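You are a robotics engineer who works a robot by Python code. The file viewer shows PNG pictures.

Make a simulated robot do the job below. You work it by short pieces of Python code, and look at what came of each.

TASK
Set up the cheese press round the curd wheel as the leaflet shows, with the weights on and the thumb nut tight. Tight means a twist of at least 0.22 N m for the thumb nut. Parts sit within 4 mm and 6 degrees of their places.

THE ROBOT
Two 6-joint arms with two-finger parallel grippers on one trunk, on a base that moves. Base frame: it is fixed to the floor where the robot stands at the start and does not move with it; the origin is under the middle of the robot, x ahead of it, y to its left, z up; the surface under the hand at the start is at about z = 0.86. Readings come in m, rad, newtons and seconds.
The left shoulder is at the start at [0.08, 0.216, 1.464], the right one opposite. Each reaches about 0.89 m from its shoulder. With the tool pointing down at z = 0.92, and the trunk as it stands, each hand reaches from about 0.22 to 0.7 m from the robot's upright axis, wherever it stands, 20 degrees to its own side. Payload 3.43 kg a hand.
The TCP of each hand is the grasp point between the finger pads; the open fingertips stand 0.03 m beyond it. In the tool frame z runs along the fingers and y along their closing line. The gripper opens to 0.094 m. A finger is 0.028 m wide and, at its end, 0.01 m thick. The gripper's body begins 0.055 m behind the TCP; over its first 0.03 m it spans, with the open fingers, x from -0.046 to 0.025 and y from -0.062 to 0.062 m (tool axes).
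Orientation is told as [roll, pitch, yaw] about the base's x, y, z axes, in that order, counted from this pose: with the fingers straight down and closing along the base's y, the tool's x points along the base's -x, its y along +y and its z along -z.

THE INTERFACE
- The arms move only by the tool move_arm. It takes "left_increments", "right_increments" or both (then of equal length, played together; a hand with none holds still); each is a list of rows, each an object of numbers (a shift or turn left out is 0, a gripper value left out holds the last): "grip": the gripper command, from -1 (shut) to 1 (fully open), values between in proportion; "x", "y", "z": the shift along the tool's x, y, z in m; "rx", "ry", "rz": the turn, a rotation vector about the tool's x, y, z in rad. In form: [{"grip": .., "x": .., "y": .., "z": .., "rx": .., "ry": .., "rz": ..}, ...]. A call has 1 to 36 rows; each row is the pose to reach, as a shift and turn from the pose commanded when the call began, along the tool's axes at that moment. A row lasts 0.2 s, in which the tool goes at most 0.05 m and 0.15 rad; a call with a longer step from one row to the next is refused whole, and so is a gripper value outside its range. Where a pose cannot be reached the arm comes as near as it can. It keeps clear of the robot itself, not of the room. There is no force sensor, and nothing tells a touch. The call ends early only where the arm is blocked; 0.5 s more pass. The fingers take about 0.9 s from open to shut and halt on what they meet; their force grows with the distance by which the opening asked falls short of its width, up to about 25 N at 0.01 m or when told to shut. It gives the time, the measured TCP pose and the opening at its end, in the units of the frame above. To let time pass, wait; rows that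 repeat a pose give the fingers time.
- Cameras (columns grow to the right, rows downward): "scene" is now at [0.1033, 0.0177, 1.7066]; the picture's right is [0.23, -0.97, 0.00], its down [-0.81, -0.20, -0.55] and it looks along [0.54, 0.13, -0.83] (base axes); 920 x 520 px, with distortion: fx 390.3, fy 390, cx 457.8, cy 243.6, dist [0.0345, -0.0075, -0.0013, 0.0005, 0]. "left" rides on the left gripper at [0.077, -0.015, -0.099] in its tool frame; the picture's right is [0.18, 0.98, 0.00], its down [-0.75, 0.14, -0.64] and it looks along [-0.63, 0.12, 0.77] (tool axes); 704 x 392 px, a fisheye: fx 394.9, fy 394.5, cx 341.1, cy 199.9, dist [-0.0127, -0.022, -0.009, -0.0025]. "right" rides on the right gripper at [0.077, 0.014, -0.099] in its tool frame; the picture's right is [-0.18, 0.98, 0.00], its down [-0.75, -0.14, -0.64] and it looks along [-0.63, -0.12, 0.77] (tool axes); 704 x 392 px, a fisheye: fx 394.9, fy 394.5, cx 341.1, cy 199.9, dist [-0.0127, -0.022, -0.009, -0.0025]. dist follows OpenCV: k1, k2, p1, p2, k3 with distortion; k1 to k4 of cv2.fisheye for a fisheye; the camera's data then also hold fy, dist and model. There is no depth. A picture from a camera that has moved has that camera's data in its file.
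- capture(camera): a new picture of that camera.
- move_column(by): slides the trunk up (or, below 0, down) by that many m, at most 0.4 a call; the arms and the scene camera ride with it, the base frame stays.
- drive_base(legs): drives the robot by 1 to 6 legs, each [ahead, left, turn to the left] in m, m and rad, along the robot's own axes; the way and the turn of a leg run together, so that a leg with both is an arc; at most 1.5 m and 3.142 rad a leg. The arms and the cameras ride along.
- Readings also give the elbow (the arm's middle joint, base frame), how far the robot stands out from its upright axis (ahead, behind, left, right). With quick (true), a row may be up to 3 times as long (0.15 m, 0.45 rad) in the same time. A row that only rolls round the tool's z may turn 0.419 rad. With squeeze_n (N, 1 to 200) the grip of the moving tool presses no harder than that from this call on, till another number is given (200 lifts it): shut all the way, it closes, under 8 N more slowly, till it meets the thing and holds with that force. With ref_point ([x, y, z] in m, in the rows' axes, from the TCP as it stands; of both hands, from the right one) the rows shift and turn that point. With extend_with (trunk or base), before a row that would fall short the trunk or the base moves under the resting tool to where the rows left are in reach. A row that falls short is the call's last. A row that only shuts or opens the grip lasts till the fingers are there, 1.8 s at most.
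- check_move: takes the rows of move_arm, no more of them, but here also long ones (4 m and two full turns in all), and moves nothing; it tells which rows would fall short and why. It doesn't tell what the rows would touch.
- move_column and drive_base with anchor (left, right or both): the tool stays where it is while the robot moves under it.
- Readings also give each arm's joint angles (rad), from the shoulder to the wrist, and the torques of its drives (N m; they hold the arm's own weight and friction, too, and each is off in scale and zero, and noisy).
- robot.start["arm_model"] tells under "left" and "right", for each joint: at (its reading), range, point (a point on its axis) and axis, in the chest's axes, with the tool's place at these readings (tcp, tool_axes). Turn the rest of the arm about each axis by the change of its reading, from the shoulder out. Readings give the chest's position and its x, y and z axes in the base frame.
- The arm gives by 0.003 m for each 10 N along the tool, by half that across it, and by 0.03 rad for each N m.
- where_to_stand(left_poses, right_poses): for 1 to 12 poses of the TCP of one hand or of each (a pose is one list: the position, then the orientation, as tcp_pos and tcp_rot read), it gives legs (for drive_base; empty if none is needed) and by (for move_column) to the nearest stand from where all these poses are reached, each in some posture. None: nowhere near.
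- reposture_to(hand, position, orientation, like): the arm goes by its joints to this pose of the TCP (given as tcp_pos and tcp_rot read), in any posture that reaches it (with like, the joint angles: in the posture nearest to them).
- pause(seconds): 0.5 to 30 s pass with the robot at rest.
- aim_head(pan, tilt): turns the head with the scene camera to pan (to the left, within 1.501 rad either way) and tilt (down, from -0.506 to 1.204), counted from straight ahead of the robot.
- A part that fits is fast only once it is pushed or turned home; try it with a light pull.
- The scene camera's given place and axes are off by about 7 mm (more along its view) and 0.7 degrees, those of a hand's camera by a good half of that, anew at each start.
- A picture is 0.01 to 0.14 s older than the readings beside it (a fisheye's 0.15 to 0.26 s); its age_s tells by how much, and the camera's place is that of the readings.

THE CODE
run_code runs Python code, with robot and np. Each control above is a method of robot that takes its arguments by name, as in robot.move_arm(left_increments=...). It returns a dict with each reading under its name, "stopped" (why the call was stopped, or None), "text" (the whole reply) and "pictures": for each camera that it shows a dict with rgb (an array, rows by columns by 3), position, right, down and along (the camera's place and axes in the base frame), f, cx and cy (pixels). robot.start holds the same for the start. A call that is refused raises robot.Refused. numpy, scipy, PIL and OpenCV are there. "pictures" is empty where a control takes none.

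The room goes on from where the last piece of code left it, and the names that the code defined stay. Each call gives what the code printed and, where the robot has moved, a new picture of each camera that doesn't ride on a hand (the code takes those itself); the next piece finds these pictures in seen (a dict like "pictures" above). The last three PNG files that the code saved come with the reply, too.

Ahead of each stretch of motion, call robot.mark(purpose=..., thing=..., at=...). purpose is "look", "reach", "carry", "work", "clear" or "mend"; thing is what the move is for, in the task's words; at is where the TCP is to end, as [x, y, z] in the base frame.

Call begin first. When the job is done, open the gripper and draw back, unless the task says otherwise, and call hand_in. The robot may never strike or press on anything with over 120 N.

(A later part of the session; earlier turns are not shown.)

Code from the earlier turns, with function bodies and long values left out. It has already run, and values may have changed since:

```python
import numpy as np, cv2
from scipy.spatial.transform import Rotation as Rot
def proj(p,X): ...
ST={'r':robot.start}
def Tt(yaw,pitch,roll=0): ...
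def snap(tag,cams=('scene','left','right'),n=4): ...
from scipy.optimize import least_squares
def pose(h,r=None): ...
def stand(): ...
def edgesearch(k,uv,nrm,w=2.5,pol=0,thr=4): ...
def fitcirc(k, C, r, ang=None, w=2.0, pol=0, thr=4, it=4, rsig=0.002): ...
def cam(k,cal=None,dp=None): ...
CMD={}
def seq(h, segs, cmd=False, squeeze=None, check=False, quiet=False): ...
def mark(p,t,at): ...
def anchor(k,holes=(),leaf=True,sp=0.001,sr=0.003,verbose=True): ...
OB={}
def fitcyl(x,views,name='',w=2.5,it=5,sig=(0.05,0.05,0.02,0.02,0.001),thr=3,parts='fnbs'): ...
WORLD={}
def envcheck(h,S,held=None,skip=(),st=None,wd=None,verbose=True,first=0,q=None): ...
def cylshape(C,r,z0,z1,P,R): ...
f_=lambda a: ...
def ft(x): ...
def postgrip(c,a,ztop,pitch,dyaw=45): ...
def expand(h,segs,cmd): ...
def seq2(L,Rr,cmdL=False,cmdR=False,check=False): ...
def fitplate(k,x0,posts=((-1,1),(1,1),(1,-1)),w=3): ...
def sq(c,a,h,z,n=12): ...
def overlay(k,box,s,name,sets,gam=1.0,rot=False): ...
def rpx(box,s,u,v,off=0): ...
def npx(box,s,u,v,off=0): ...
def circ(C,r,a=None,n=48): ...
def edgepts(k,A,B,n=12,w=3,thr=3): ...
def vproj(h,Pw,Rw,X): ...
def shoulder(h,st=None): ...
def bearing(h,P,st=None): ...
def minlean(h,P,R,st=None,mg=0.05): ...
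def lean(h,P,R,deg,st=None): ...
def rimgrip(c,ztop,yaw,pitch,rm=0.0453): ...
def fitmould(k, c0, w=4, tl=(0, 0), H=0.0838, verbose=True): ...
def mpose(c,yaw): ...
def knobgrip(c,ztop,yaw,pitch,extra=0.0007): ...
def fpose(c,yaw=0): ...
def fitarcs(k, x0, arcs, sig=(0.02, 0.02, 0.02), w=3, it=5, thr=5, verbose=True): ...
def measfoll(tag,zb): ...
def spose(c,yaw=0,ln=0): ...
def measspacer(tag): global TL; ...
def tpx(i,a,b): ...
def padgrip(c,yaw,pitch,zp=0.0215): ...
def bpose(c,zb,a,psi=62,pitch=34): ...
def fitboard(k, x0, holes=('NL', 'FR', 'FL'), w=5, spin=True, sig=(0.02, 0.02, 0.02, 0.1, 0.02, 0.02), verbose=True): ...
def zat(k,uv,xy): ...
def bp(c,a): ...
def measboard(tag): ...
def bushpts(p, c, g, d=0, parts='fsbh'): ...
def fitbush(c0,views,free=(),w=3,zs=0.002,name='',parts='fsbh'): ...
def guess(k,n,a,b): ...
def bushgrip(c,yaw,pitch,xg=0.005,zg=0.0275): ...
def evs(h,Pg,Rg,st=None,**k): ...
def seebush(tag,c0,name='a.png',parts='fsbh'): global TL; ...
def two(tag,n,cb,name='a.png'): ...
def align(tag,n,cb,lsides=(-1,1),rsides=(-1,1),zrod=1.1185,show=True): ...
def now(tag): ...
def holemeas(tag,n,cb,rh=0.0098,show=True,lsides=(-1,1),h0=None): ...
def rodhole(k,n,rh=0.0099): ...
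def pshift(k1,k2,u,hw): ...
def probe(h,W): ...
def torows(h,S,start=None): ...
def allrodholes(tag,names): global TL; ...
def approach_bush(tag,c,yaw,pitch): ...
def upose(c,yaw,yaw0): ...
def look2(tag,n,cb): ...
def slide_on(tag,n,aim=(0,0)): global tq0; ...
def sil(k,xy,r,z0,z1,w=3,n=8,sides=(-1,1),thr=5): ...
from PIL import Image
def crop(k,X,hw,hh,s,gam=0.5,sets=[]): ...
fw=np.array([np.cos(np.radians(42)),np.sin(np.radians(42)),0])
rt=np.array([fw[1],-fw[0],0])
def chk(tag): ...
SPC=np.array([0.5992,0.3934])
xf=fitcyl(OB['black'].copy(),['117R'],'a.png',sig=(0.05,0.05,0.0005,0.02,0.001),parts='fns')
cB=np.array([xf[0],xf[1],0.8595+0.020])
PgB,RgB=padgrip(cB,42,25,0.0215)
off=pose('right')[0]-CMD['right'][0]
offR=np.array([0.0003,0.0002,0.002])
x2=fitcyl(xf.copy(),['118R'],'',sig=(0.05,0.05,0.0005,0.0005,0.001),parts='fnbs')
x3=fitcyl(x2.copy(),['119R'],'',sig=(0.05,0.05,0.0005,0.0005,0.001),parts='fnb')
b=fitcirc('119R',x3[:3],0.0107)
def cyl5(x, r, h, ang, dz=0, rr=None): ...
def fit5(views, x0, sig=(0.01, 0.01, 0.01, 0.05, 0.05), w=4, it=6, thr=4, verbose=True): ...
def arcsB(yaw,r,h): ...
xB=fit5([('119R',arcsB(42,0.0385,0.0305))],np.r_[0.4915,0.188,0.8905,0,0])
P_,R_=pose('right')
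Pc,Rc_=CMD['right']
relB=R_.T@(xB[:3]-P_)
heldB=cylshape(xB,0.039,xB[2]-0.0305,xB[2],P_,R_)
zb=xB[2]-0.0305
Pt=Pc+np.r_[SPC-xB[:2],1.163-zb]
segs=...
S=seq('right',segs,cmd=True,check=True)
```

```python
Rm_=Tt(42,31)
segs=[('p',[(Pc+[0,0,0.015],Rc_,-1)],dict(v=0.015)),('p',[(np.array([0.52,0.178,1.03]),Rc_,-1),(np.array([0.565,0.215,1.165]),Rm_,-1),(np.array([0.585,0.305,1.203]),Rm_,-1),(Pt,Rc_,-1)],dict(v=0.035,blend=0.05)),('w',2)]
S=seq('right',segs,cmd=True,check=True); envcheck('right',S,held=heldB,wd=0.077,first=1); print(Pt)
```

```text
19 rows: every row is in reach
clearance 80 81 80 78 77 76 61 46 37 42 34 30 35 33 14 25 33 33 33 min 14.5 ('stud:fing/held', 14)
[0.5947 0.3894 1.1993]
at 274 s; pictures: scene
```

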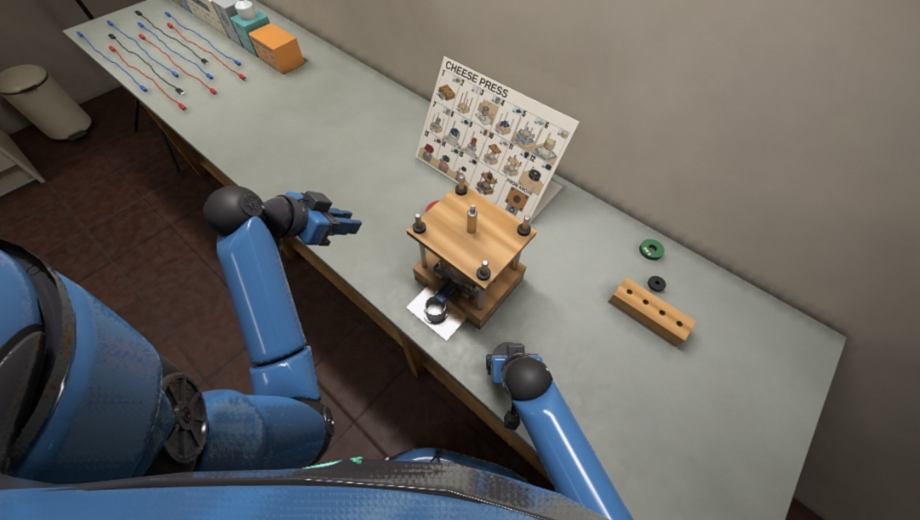

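```python
mark('carry','1000 g weight',[0.5947,0.3894,1.11])
Rlev=Rc_.copy()
seq('right',[('p',[(Pc+[0.002,0,0.03],Rc_,-1)],dict(v=0.015)),('w',1)],cmd=True)
snap('120',('right',))
P2,R2=pose('right')
x0=np.r_[P2+R2@relB,0,0]
xB2=fit5([('120R',arcsB(42,0.0385,0.0305))],x0); print(R2.T@(xB2[:3]-P2),relB)
ims=[overlay(k,(180,0,520,260),2,None,[],rot=True,gam=0.7) for k in ('119R','120R')]
Image.fromarray(np.hstack(ims)).save('a.png')
```

```text
right 5 rows t 275.2 at [0.4894 0.1831 0.9271] err mm [ 0.3 -0.7  1.7] rot mrad [-4.3  2.5  0.1] w 0.0762 tq [0.18, 8.13, -0.52, 10.74, -0.5, 1.25, -0.03] chest z 1.5039
[0.4955 0.1886 0.9195] tilt deg [-0.9  0.9] rms 0.32 [2, 19, 23, 30]
[-0.0042  0.      0.0103] [-0.0041  0.0002  0.0099]
at 275 s; pictures: scene, a.png
```

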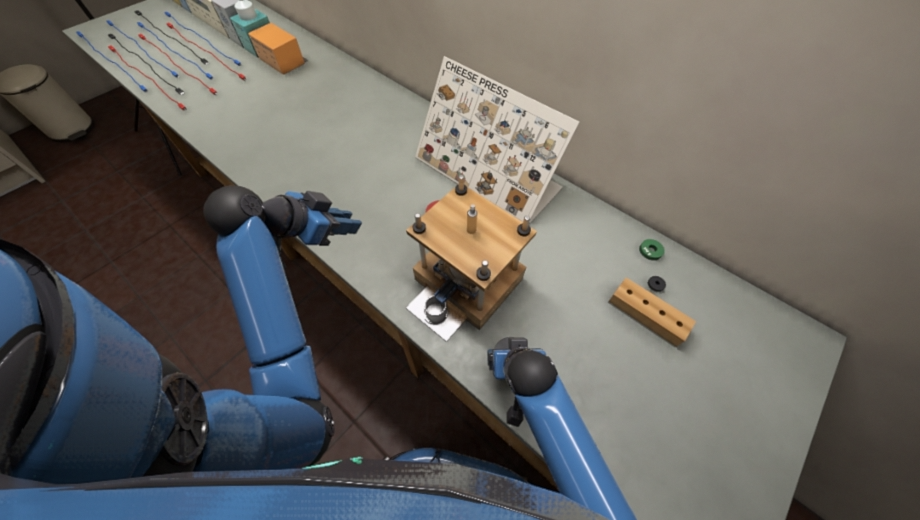

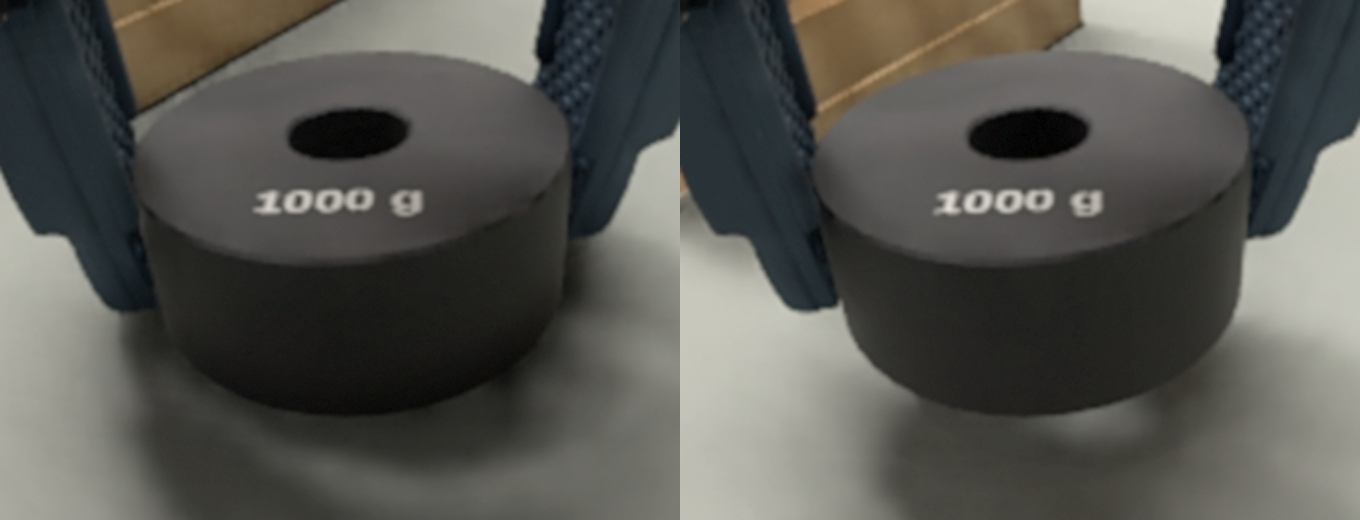

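```python
segs=[('p',[(np.array([0.52,0.178,1.03]),Rlev,-1),(np.array([0.565,0.215,1.165]),Rm_,-1),(np.array([0.585,0.305,1.203]),Rm_,-1),(Pt+[0,0,-0.002],Rlev,-1)],dict(v=0.033,blend=0.05)),('w',3)]
S=seq('right',segs,cmd=True,check=True); envcheck('right',S,held=heldB,wd=0.077,first=1)
seq('right',segs,cmd=True)
snap('121'); anchor('121L')
P2,R2=pose('right'); xc=np.r_[P2+R2@relB,0,0]; print(xc)
def wsets(x,r=0.0385,h=0.0305):
    a=np.arange(0,360,10)
    return [(cyl5(x,r,0,a),(255,0,0)),(cyl5(x,r,0,a,-h),(0,255,0)),(np.vstack([circ((SPC[0],SPC[1],z),0.0096,n=16) for z in (1.0695,1.10,1.13)]),(0,255,255))]
a=overlay('121R',(180,0,520,260),3,'a.png',wsets(xc),rot=True,gam=0.7)
a=overlay('121L',(0,60,300,260),4,'b.png',wsets(xc),rot=True,gam=0.7)
```

```text
18 rows: every row is in reach
clearance 78 77 75 60 46 38 41 35 32 33 38 27 13 26 33 33 33 33 min 13.0 ('stud:fing/held', 12)
right 18 rows t 279.5 at [0.5953 0.3897 1.1989] err mm [0.6 0.3 1.6] rot mrad [-2.7 -1.4  4.5] w 0.0762 tq [-0.24, 22.45, -0.26, 9.91, -0.44, 1.36, 0.02] chest z 1.5039
121L anchored on 6 [] [ 0.4 -0.2  0.7  0.4  2.6 -3. ] res px 0.18
[0.601  0.3952 1.1916 0.     0.    ]
at 280 s; pictures: scene, a.png, b.png
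```

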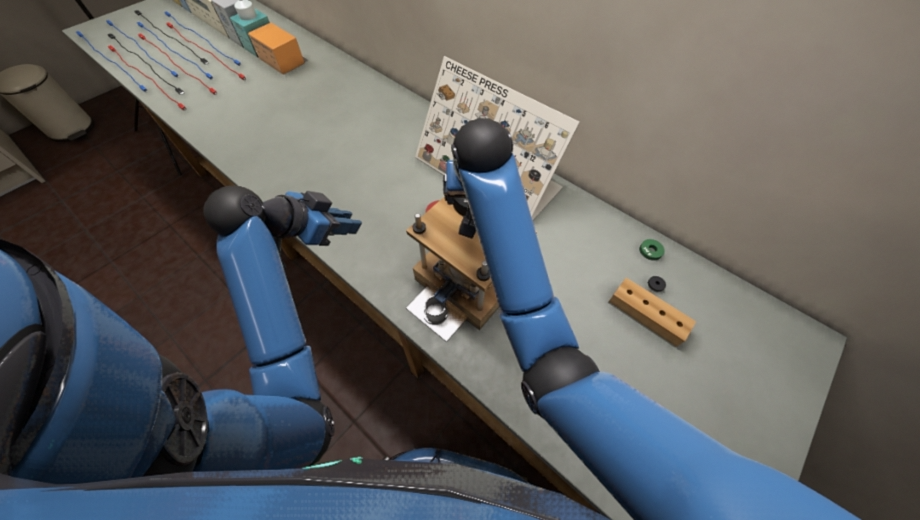

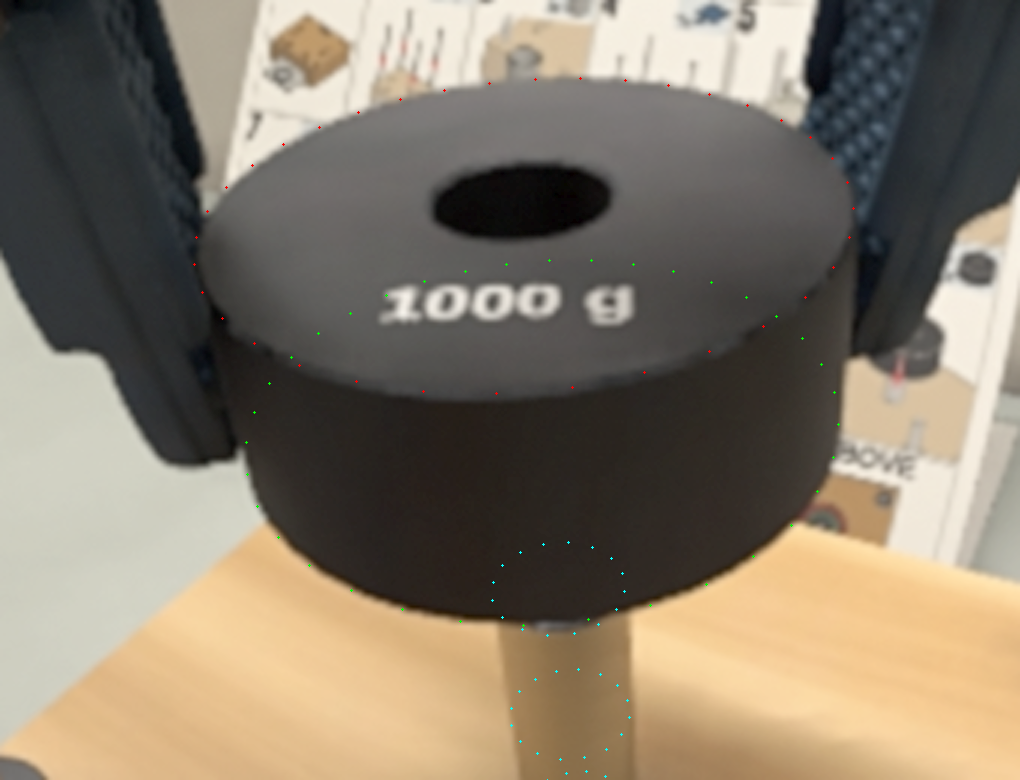

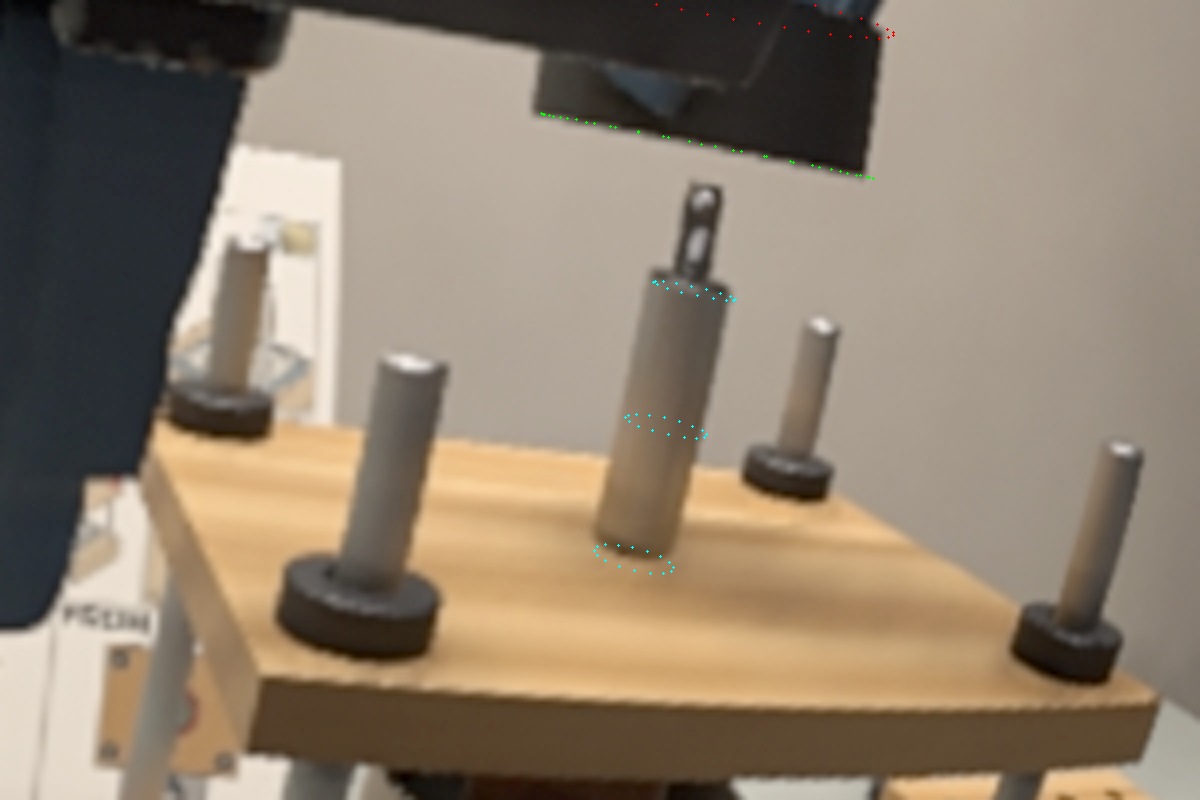

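```python
print(sil('121L',SPC,0.0096,1.085,1.125,w=4))
print(sil('121L',xc[:2],0.0385,1.1625,1.168,w=5))
print(sil('121R',SPC,0.0096,1.075,1.108,w=5,thr=3))
xB2=fit5([('121R',arcsB(42,0.0385,0.0305))],xc)
```

```text
(array([0.4691, 0.8831]), {-1: np.float64(-0.008396619578896812), 1: np.float64(0.011116194516517682)})
(array([0.4631, 0.8863]), {-1: np.float64(-0.036509447764650385), 1: np.float64(0.04097075704754659)})
(array([-0.5772,  0.8166]), {-1: np.float64(-0.010352708827511714), 1: np.float64(0.009517869184916337)})
[0.6014 0.3953 1.1912] tilt deg [ 0.3 -0.8] rms 0.3 [21, 18, 24, 29]
at 280 s; pictures: none, as the robot has not moved
```

```python
Pc,Rc_=CMD['right']
d=np.array([-0.0024,-0.0024,0])
seq('right',[('p',[(Pc+d+[0,0,-0.007],Rc_,-1),(Pc+d+[0,0,-0.022],Rc_,-1)],dict(v=0.008)),('w',2)],cmd=True)
tq0=np.array(ST['r']['right_joint torques'])
def walign(tag,rel,r,h,zs=(1.080,1.12),zr=(1.073,1.092),show=True):
    snap(tag,('left','right')); anchor(tag+'L',verbose=False)
    P2,R2=pose('right'); xc=np.r_[P2+R2@rel,0,0]
    xb=fit5([(tag+'R',arcsB(42,r,h))],xc); bot=cyl5(xb,0,0,[0],-h)[0]
    s,o=sil(tag+'L',SPC,0.0096,zs[0],zs[1]); lsp=(o[1]+o[-1])/2
    out=[]
    for z0,z1 in ((xc[2]-h+0.002,xc[2]-h+0.009),(xc[2]-0.011,xc[2]-0.004)):
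        s2,o2=sil(tag+'L',xc[:2],r,z0,z1); out.append((xc[:2]-SPC)@s2+(o2[1]+o2[-1])/2-lsp); print('L w',np.round((o2[1]-o2[-1])*1000,1),'off',round(out[-1]*1000,2))
    s3,o3=sil(tag+'R',SPC,0.0096,zr[0],zr[1],thr=3); rr=(bot[:2]-SPC)@s3-(o3[1]+o3[-1])/2
    print('R spindle w',round((o3[1]-o3[-1])*1000,1),'off',round(rr*1000,2),'L spindle',round(lsp*1000,2),round((o[1]-o[-1])*1000,1))
    d=np.linalg.solve(np.array([s,s3]),[out[0],rr]); print('weight - spindle',np.round(d*1000,2))
    if show:
        overlay(tag+'R',(180,0,520,260),3,'a.png',wsets(xb,r,h),rot=True,gam=0.7); overlay(tag+'L',(40,90,240,250),5,'b.png',wsets(xc,r,h),rot=True,gam=0.7)
    return d
d=walign('122',relB,0.0385,0.0305)
```

```text
right 7 rows t 281.0 at [0.5929 0.3871 1.1745] err mm [ 0.6  0.1 -0.7] rot mrad [-1.1 -0.4  4.8] w 0.0762 tq [0.0, 22.78, -0.36, 10.24, -0.47, 1.28, 0.0] chest z 1.5029
[0.599  0.3928 1.1668] tilt deg [ 0.3 -0.7] rms 0.26 [21, 17, 25, 29]
L w 77.7 off -1.59
L w 77.7 off -1.6
R spindle w 19.6 off -0.29 L spindle 1.45 19.5
weight - spindle [-1.16 -1.18]
at 281 s; pictures: scene, a.png, b.png
```

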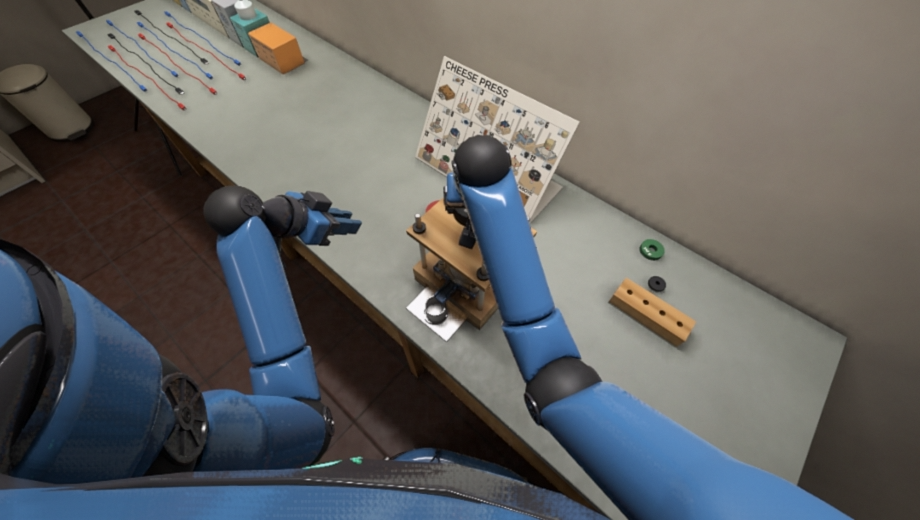

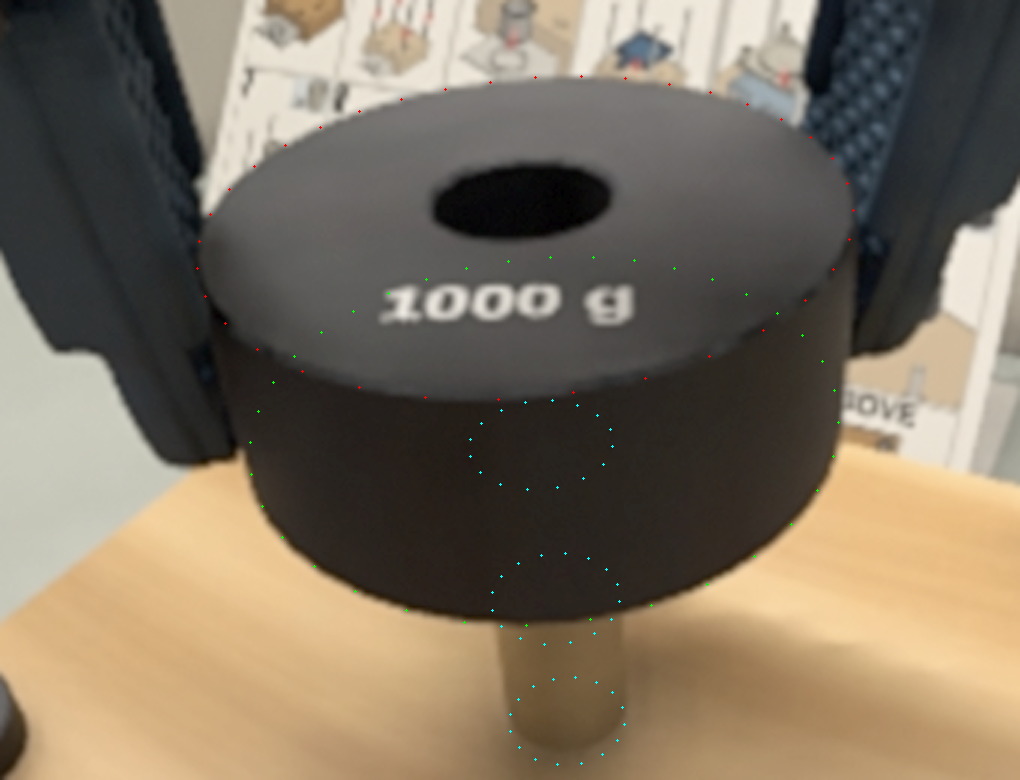

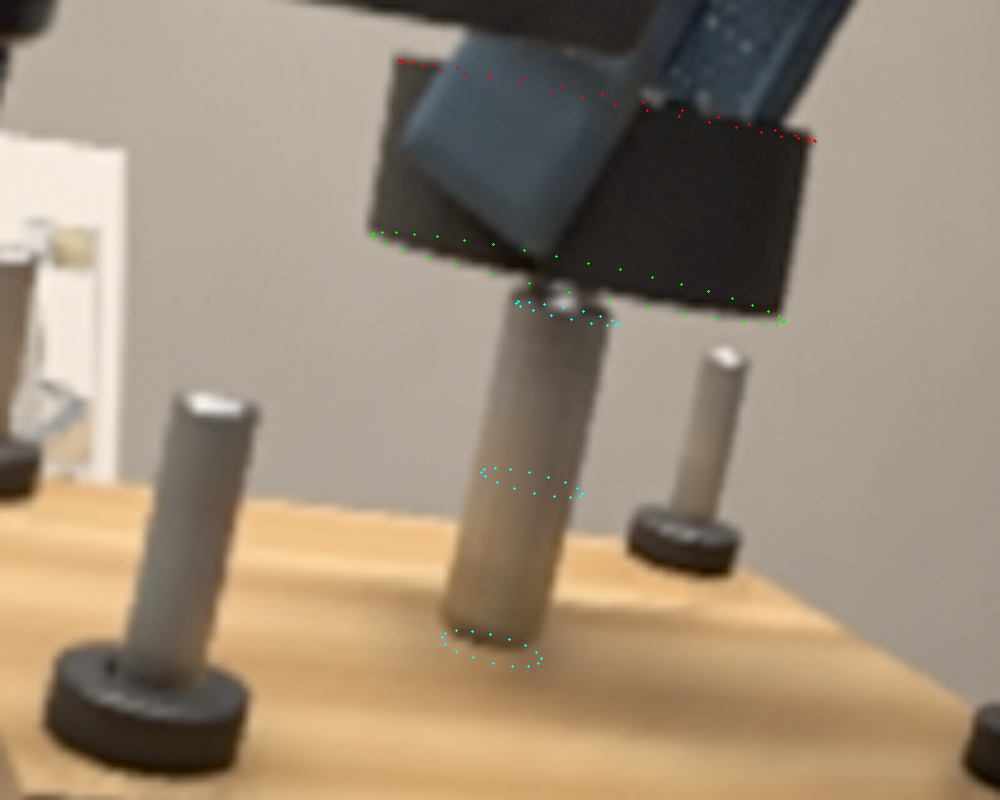

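```python
Pc,Rc_=CMD['right']
d=np.array([0.0010,0.0010,0])
seq('right',[('p',[(Pc+d+[0,0,-0.0005],Rc_,-1)],dict(v=0.004)),('p',[(Pc+d+[0,0,-0.010],Rc_,-1)],dict(v=0.004)),('w',2)],cmd=True)
print(np.round(np.array(ST['r']['right_joint torques'])-tq0,2))
d=walign('123',relB,0.0385,0.0305,zs=(1.080,1.115),zr=(1.073,1.085))
```

```text
right 7 rows t 282.5 at [0.5931 0.3875 1.1658] err mm [-0.2 -0.6  0.5] rot mrad [-1.9 -0.3  3.3] w 0.0762 tq [-0.19, 22.33, -0.55, 9.98, -0.44, 1.28, -0.01] chest z 1.5029
[-0.19 -0.45 -0.19 -0.26  0.03  0.   -0.01]
[0.5992 0.393  1.158 ] tilt deg [ 0.3 -0.7] rms 0.32 [20, 14, 25, 26]
L w 77.6 off -0.12
L w 77.5 off -0.06
R spindle w nan off nan L spindle 1.36 19.4
weight - spindle [nan nan]
at 283 s; pictures: scene, a.png, b.png
```

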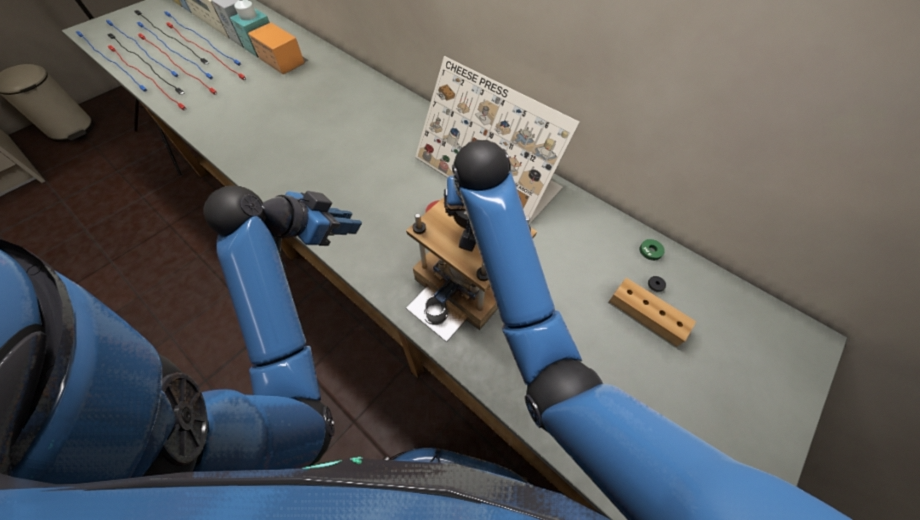

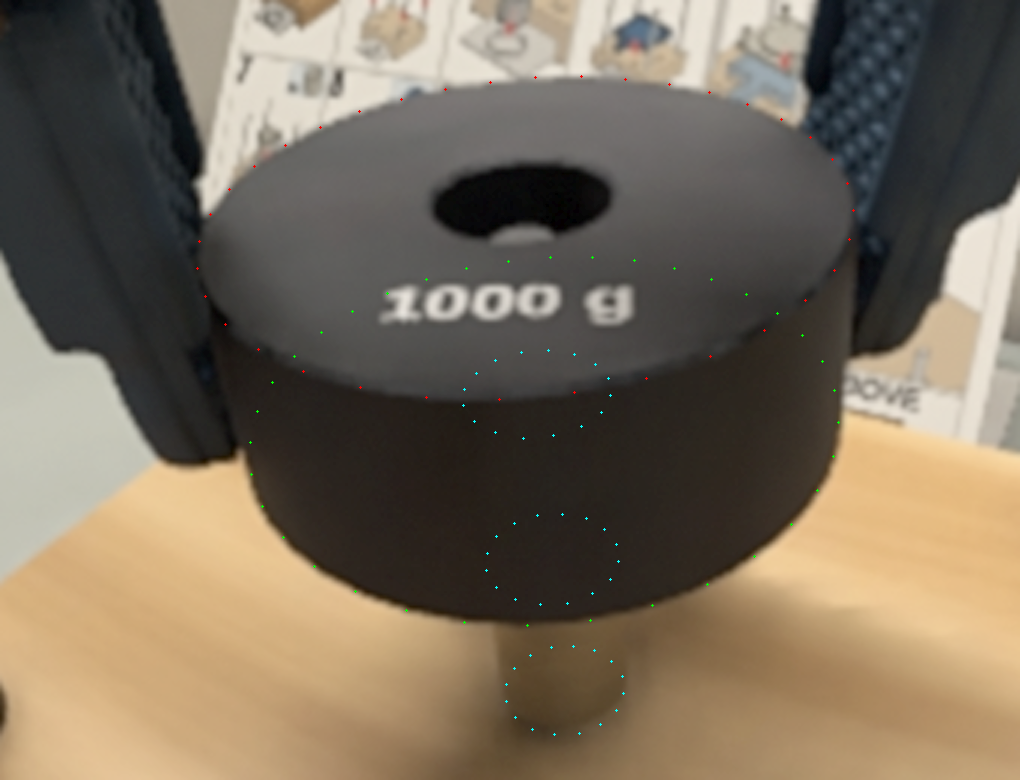

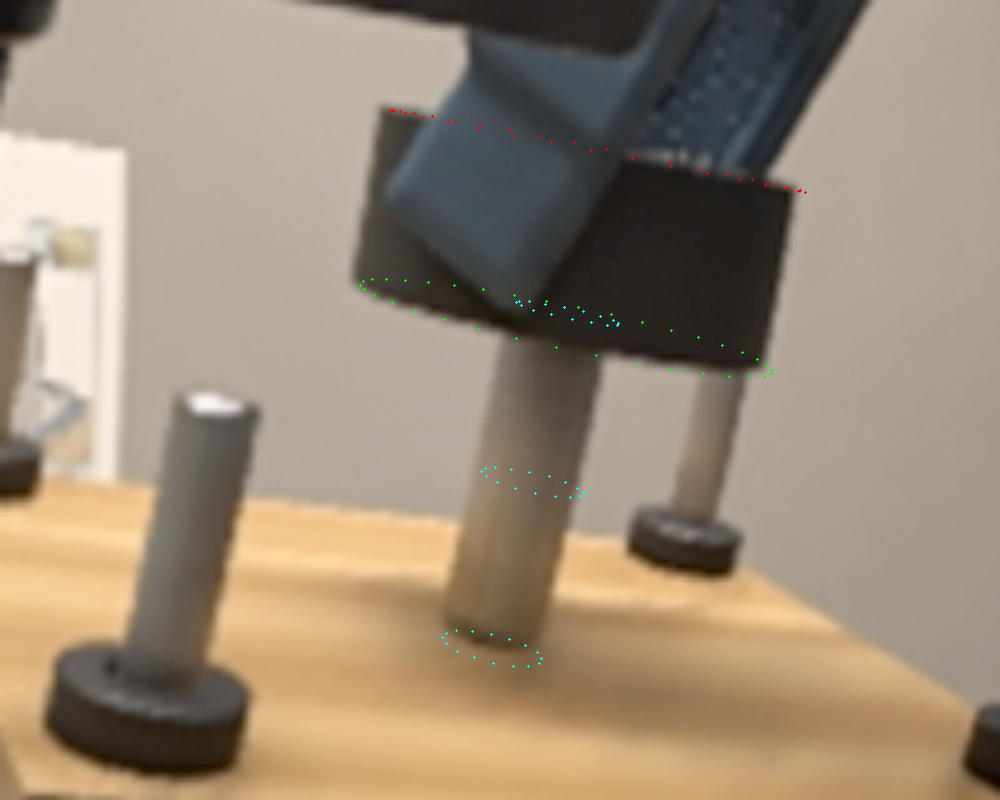

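```python
Pc,Rc_=CMD['right']
segs=[('p',[(Pc+[0,0,-0.052],Rc_,-1)],dict(v=0.011)),('w',2)]
print(evs('right',Pc+[0,0,-0.06],Rc_,wd=0.094,skip=('board','spindle')))
S=seq('right',segs,cmd=True,check=True); c=envcheck('right',S,wd=0.077,skip=('spindle',))
if c>0.003:
    seq('right',segs,cmd=True)
    print(np.round(np.array(ST['r']['right_joint torques'])-tq0,2))
    snap('124',('left','right')); anchor('124L')
    P2,R2=pose('right'); xc=np.r_[P2+R2@relB,0,0]; print(xc)
    overlay('124R',(180,0,520,260),3,'a.png',[],rot=True,gam=0.7); overlay('124L',(40,50,240,210),5,'b.png',wsets(xc),rot=True,gam=0.7)
```

```text
0.42/15(J2 0.44,y35,J4 1.56)stud:hand
8 rows: every row is in reach
clearance 31 31 31 24 15 11 11 11 min 10.9 ('board:fing/held', 5)
right 8 rows t 284.2 at [0.5929 0.3867 1.1137] err mm [-0.4 -1.3  0.4] rot mrad [-0.4  0.5  4.4] w 0.0762 tq [-0.08, 21.59, -0.25, 11.17, -0.49, 1.08, -0.04] chest z 1.5029
[-0.08 -1.19  0.11  0.93 -0.02 -0.2  -0.04]
124L anchored on 6 [] [ 0.6  0.2  0.6 -1.5  3.7 -2.6] res px 0.19
[0.5986 0.3922 1.1064 0.     0.    ]
at 284 s; pictures: scene, a.png, b.png
```

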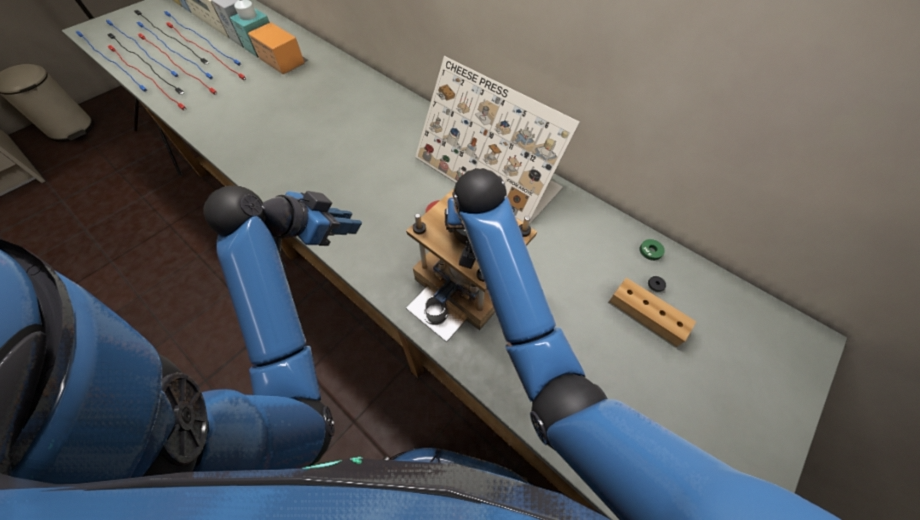

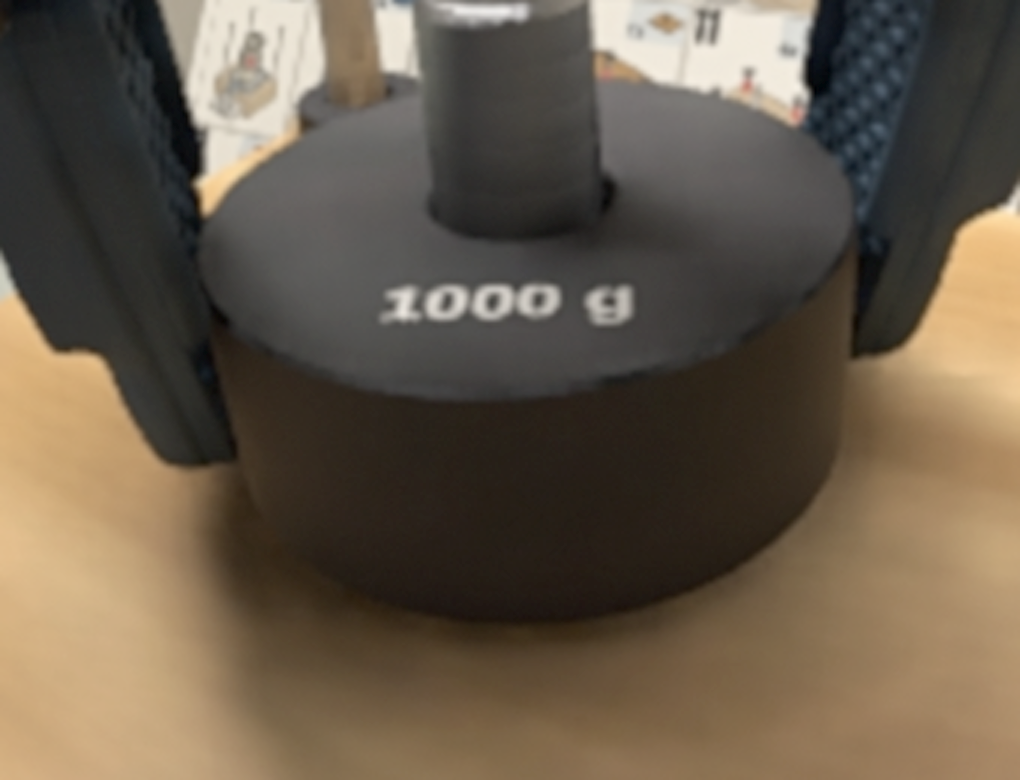

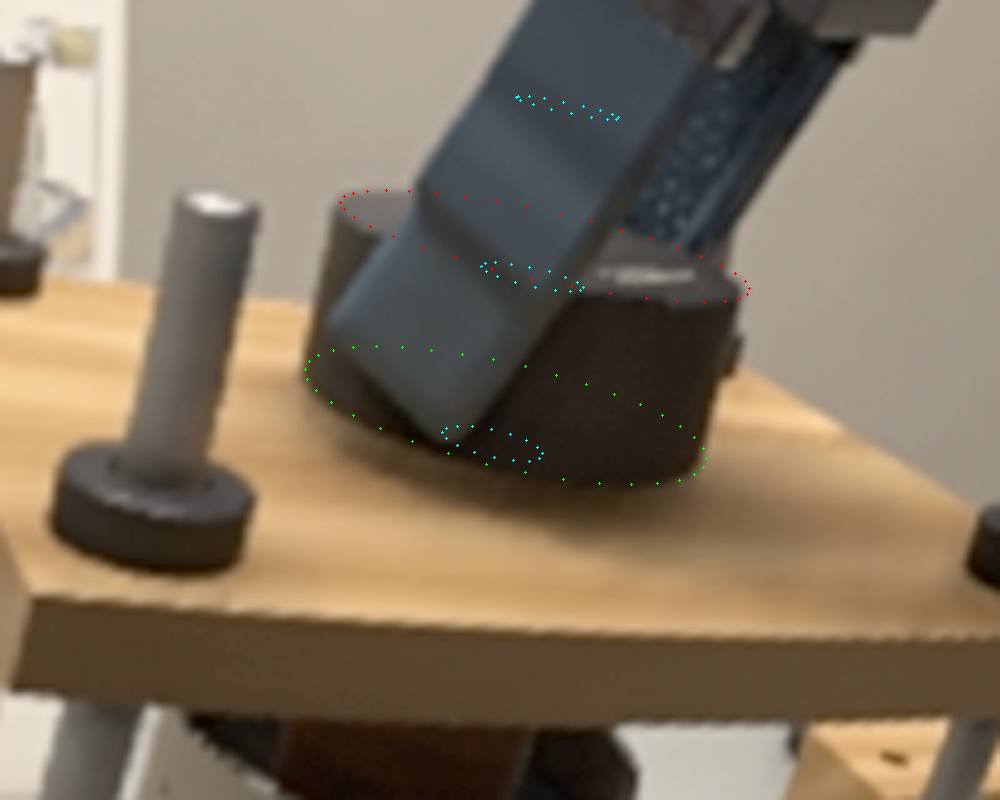

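```python
tq0=np.array(ST['r']['right_joint torques'])
Pc,Rc_=CMD['right']
seq('right',[('p',[(Pc-0.0005*rt+[0,0,-0.0065],Rc_,-1)],dict(v=0.003)),('w',2)],cmd=True)
print(np.round(np.array(ST['r']['right_joint torques'])-tq0,2))
snap('125',('left','right')); anchor('125L')
P2,R2=pose('right'); xc=np.r_[P2+R2@relB,0,0]; print(xc)
a=overlay('124L',(40,50,240,210),4,None,[],rot=True,gam=0.7); b=overlay('125L',(40,50,240,210),4,None,[],rot=True,gam=0.7)
Image.fromarray(np.hstack([a,b])).save('b.png')
```

```text
right 6 rows t 285.5 at [0.5929 0.3881 1.1094] err mm [-0.1 -0.3  2.6] rot mrad [-2.6 -2.3  5.4] w 0.0762 tq [-0.94, 18.96, -0.26, 9.3, -0.12, 0.83, 0.02] chest z 1.5032
[-0.86 -2.63 -0.01 -1.87  0.37 -0.25  0.06]
125L anchored on 6 [] [ 0.5 -0.5  0.3  2.4  3.7 -2. ] res px 0.16
[0.5986 0.3936 1.1021 0.     0.    ]
at 286 s; pictures: scene, b.png
```

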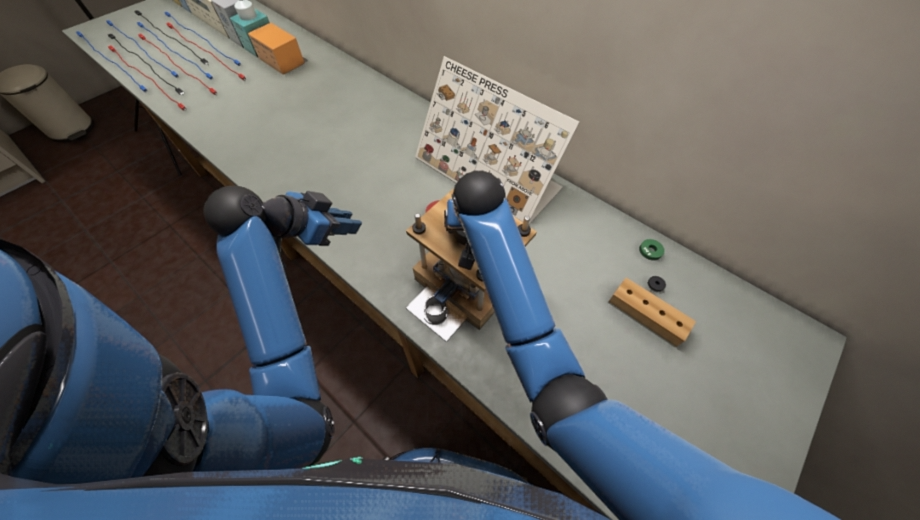

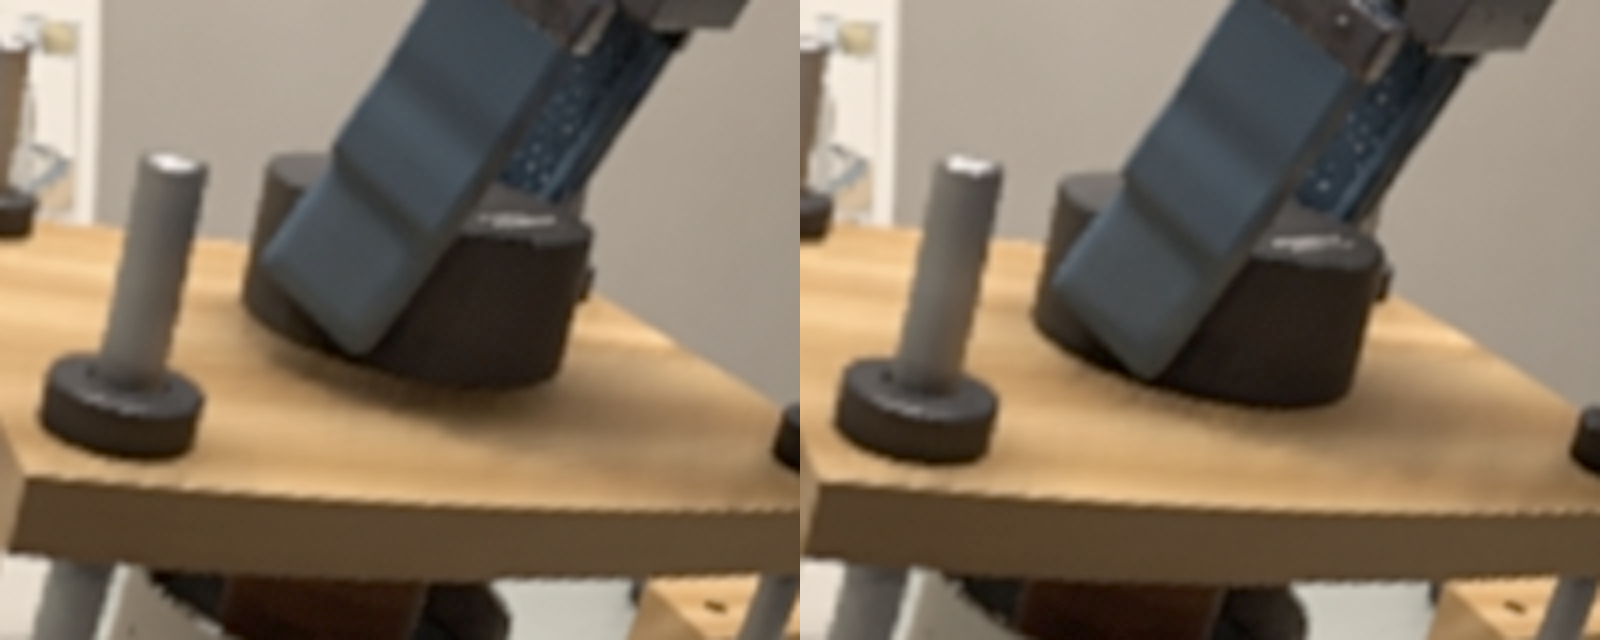

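```python
WORLD['black']=('c',(0.5995,0.394,1.1015,0.039,1.071))
print(stand())
st0=np.array(stand())
def cornergrip(C,zbot,yaw,pitch,gap=0.002,back=0.003):
    # vertical grip line through C passes 'back' beyond the pad's lowest corner; corner 'gap' above zbot
    R=Tt(yaw,pitch); f=np.array([np.cos(np.radians(yaw)),np.sin(np.radians(yaw)),0])
    corner=np.r_[C[:2],zbot+gap]-f*back
    return corner-R@np.array([0.014,0,0.030]),R
lh=WORLD.pop('lhand')
for cz in (1.50,1.45,1.42,1.39,1.36):
    st=st0.copy(); st[3]=cz
    print('--- chest',cz)
    for pitch in (30,38,45):
        out=[]
        for yaw in (-30,-15,0,15):
            P,R=cornergrip(OB['red'],0.859,yaw,pitch); out.append('%d:'%yaw+evs('left',P,R,st=st,wd=0.094,skip=('red','table')))
        print('red pick',pitch,' | '.join(out))
        out=[]
        for yaw in (0,15):
            P,R=cornergrip(SPC,1.162,yaw,pitch); out.append('%d:'%yaw+evs('left',P,R,st=st,wd=0.094,skip=('black','spindle','stud')))
            P,R=cornergrip(SPC,1.1015,yaw,pitch); out.append('%d:'%yaw+evs('left',P,R,st=st,wd=0.094,skip=('black','spindle')))
        print('   place',pitch,' | '.join(out))
```

```text
(0.1377, 0.0438, np.float64(0.4788982379839569), 1.5032)
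--- chest 1.5
Traceback (most recent call last):
  File "code243", line 16, in <module>
    P,R=cornergrip(OB['red'],0.859,yaw,pitch); out.append('%d:'%yaw+evs('left',P,R,st=st,wd=0.094,skip=('red','table')))
                                                                    ~~~^^^^^^^^^^^^^^^^^^^^^^^^^^^^^^^^^^^^^^^^^^^^^^^^
  File "code170", line 7, in evs
    o=ev(h,Pg,Rg,st or stand(),**k); return '%s%.2f/%d(J2 %.2f,y%d,J4 %.2f)%s'%('' if o['e']<1e-3 else '!',o['mg'],o['clr']*1000,o['q'][1],o['yaw'],o['q'][3],o['who'] if o['clr']<0.02 else '')
                 ^^^^^^^^^^^^^
ValueError: The truth value of an array with more than one element is ambiguous. Use a.any() or a.all()
at 286 s; pictures: none, as the robot has not moved
```

```python
for cz in (1.50,1.45,1.42,1.39,1.36):
    st=tuple(st0[:3])+(cz,)
    print('--- chest',cz)
    for pitch in (30,38,45):
        out=[]
        for yaw in (-30,-15,0,15):
            P,R=cornergrip(OB['red'],0.859,yaw,pitch); out.append('%d:'%yaw+evs('left',P,R,st=st,wd=0.094,skip=('red','table')))
        print('red pick',pitch,' | '.join(out))
        out=[]
        for yaw in (0,15):
            P,R=cornergrip(SPC,1.162,yaw,pitch); out.append('%d:'%yaw+evs('left',P,R,st=st,wd=0.094,skip=('black','spindle','stud')))
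            P,R=cornergrip(SPC,1.1015,yaw,pitch); out.append('%d:'%yaw+evs('left',P,R,st=st,wd=0.094,skip=('black','spindle')))
        print('   place',pitch,' | '.join(out))
```

```text
--- chest 1.5
red pick 30 -30:!0.00/49(J2 0.95,y9,J4 0.03) | -15:!0.00/38(J2 0.93,y7,J4 0.03) | 0:!0.00/19(J2 0.92,y5,J4 0.03)rNL:arm | 15:!0.00/-1(J2 0.91,y3,J4 0.03)rNL:arm
   place 30 0:0.13/75(J2 0.34,y-9,J4 2.04) | 0:0.31/34(J2 0.24,y-9,J4 1.96) | 15:0.15/69(J2 0.33,y-13,J4 2.06) | 15:0.33/34(J2 0.23,y-13,J4 1.97)
red pick 38 -30:!0.00/51(J2 0.92,y11,J4 0.03) | -15:!0.00/46(J2 0.90,y9,J4 0.03) | 0:!0.00/25(J2 0.88,y7,J4 0.03) | 15:!0.03/-1(J2 0.85,y3,J4 0.06)rNL:arm
   place 38 0:0.28/75(J2 0.25,y-8,J4 2.12) | 0:0.47/34(J2 0.15,y-8,J4 2.02) | 15:0.30/69(J2 0.23,y-13,J4 2.13) | 15:0.49/34(J2 0.14,y-13,J4 2.04)
red pick 45 -30:!0.00/52(J2 0.90,y13,J4 0.03) | -15:!0.00/47(J2 0.87,y11,J4 0.03) | 0:!0.04/21(J2 0.83,y8,J4 0.07) | 15:!0.00/-6(J2 0.84,y4,J4 0.03)board:arm
   place 45 0:0.40/74(J2 0.17,y-7,J4 2.16) | 0:0.51/34(J2 0.07,y-7,J4 2.06) | 15:0.38/68(J2 0.15,y-14,J4 2.18) | 15:0.49/33(J2 0.06,y-14,J4 2.08)
--- chest 1.45
red pick 30 -30:!0.00/49(J2 1.01,y9,J4 0.03) | -15:!0.00/34(J2 0.99,y7,J4 0.03) | 0:!0.00/18(J2 0.99,y5,J4 0.03)rNL:arm | 15:0.22/-8(J2 0.87,y3,J4 0.25)rNL:arm
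   place 30 0:!0.00/75(J2 0.44,y-9,J4 2.09) | 0:0.16/34(J2 0.32,y-9,J4 2.03) | 15:0.00/69(J2 0.43,y-13,J4 2.10) | 15:0.18/34(J2 0.31,y-13,J4 2.05)
red pick 38 -30:!0.00/51(J2 0.98,y11,J4 0.03) | -15:!0.00/46(J2 0.96,y9,J4 0.03) | 0:0.25/15(J2 0.82,y7,J4 0.28)board:arm | 15:0.57/-18(J2 0.66,y4,J4 0.60)board:arm
   place 38 0:0.13/75(J2 0.35,y-8,J4 2.17) | 0:0.32/34(J2 0.23,y-8,J4 2.10) | 15:0.15/69(J2 0.34,y-13,J4 2.19) | 15:0.33/34(J2 0.22,y-13,J4 2.12)
red pick 45 -30:!0.00/52(J2 0.95,y13,J4 0.03) | -15:!0.00/47(J2 0.93,y11,J4 0.03) | 0:0.41/15(J2 0.71,y8,J4 0.45)board:arm | 15:0.66/-15(J2 0.58,y4,J4 0.69)board:arm
   place 45 0:0.28/74(J2 0.26,y-7,J4 2.23) | 0:0.42/34(J2 0.15,y-7,J4 2.15) | 15:0.29/68(J2 0.25,y-14,J4 2.25) | 15:0.40/33(J2 0.13,y-14,J4 2.17)
--- chest 1.42
red pick 30 -30:!0.00/46(J2 1.04,y9,J4 0.03) | -15:!0.00/34(J2 1.03,y7,J4 0.03) | 0:0.45/8(J2 0.80,y5,J4 0.49)board:arm | 15:0.62/-12(J2 0.72,y3,J4 0.65)board:arm
   place 30 0:!0.00/75(J2 0.50,y-9,J4 2.11) | 0:0.08/34(J2 0.37,y-9,J4 2.06) | 15:!0.00/69(J2 0.50,y-13,J4 2.12) | 15:0.09/34(J2 0.36,y-13,J4 2.08)
red pick 38 -30:!0.00/51(J2 1.02,y11,J4 0.03) | -15:!0.25/34(J2 0.88,y9,J4 0.29) | 0:0.63/4(J2 0.68,y7,J4 0.67)board:arm | 15:0.78/-22(J2 0.60,y4,J4 0.81)board:arm
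   place 38 0:0.05/75(J2 0.41,y-8,J4 2.19) | 0:0.22/34(J2 0.28,y-8,J4 2.14) | 15:0.05/69(J2 0.41,y-13,J4 2.21) | 15:0.24/34(J2 0.27,y-13,J4 2.16)
red pick 45 -30:!0.00/52(J2 0.99,y13,J4 0.03) | -15:!0.18/42(J2 0.88,y11,J4 0.22) | 0:0.70/15(J2 0.61,y8,J4 0.73)board:arm | 15:0.85/-14(J2 0.52,y4,J4 0.88)board:arm
   place 45 0:0.18/74(J2 0.33,y-7,J4 2.25) | 0:0.37/34(J2 0.20,y-7,J4 2.19) | 15:0.20/68(J2 0.32,y-14,J4 2.28) | 15:0.35/33(J2 0.19,y-14,J4 2.21)
--- chest 1.39
red pick 30 -30:!0.00/44(J2 1.08,y9,J4 0.03) | -15:0.41/20(J2 0.87,y7,J4 0.45) | 0:0.68/-4(J2 0.73,y5,J4 0.72)board:arm | 15:0.79/-24(J2 0.68,y3,J4 0.83)board:arm
   place 30 0:!0.00/75(J2 0.58,y-9,J4 2.12) | 0:!0.00/34(J2 0.43,y-9,J4 2.09) | 15:!0.00/69(J2 0.57,y-13,J4 2.13) | 15:0.00/34(J2 0.43,y-13,J4 2.10)
red pick 38 -30:!0.00/51(J2 1.05,y11,J4 0.03) | -15:0.56/25(J2 0.77,y9,J4 0.59) | 0:0.81/4(J2 0.64,y7,J4 0.84)board:arm | 15:0.92/-22(J2 0.57,y4,J4 0.96)board:arm
   place 38 0:!0.00/75(J2 0.49,y-8,J4 2.21) | 0:0.13/34(J2 0.35,y-8,J4 2.17) | 15:!0.00/69(J2 0.48,y-13,J4 2.22) | 15:0.15/34(J2 0.33,y-13,J4 2.19)
red pick 45 -30:!0.00/52(J2 1.03,y13,J4 0.03) | -15:0.59/39(J2 0.72,y11,J4 0.63) | 0:0.86/15(J2 0.57,y8,J4 0.90)board:arm | 15:0.99/-11(J2 0.50,y4,J4 1.03)board:arm
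   place 45 0:0.09/74(J2 0.41,y-7,J4 2.27) | 0:0.28/34(J2 0.26,y-7,J4 2.23) | 15:0.10/68(J2 0.40,y-13,J4 2.29) | 15:0.30/33(J2 0.25,y-14,J4 2.25)
--- chest 1.36
red pick 30 -30:!0.26/35(J2 1.00,y9,J4 0.29) | -15:0.64/9(J2 0.81,y7,J4 0.68)board:arm | 0:0.83/-8(J2 0.71,y5,J4 0.86)board:arm | 15:0.90/-28(J2 0.66,y3,J4 0.95)board:arm
   place 30 0:!0.00/75(J2 0.66,y-9,J4 2.13) | 0:!0.00/34(J2 0.50,y-9,J4 2.11) | 15:!0.00/69(J2 0.65,y-13,J4 2.14) | 15:!0.00/34(J2 0.49,y-13,J4 2.12)
red pick 38 -30:!0.18/47(J2 1.01,y11,J4 0.22) | -15:0.74/24(J2 0.73,y9,J4 0.78) | 0:0.94/4(J2 0.62,y7,J4 0.97)board:arm | 15:1.01/-21(J2 0.56,y4,J4 1.07)board:arm
   place 38 0:!0.00/75(J2 0.57,y-8,J4 2.21) | 0:0.05/34(J2 0.41,y-8,J4 2.19) | 15:!0.00/69(J2 0.56,y-13,J4 2.23) | 15:0.06/34(J2 0.40,y-13,J4 2.21)
red pick 45 -30:!0.21/52(J2 0.97,y13,J4 0.25) | -15:0.78/39(J2 0.68,y11,J4 0.81) | 0:0.99/18(J2 0.55,y8,J4 1.03)board:arm | 15:1.10/-7(J2 0.48,y4,J4 1.14)board:arm
   place 45 0:0.00/74(J2 0.49,y-7,J4 2.28) | 0:0.18/34(J2 0.33,y-7,J4 2.25) | 15:0.01/68(J2 0.48,y-13,J4 2.31) | 15:0.20/33(J2 0.32,y-14,J4 2.28)
at 286 s; pictures: none, as the robot has not moved
```

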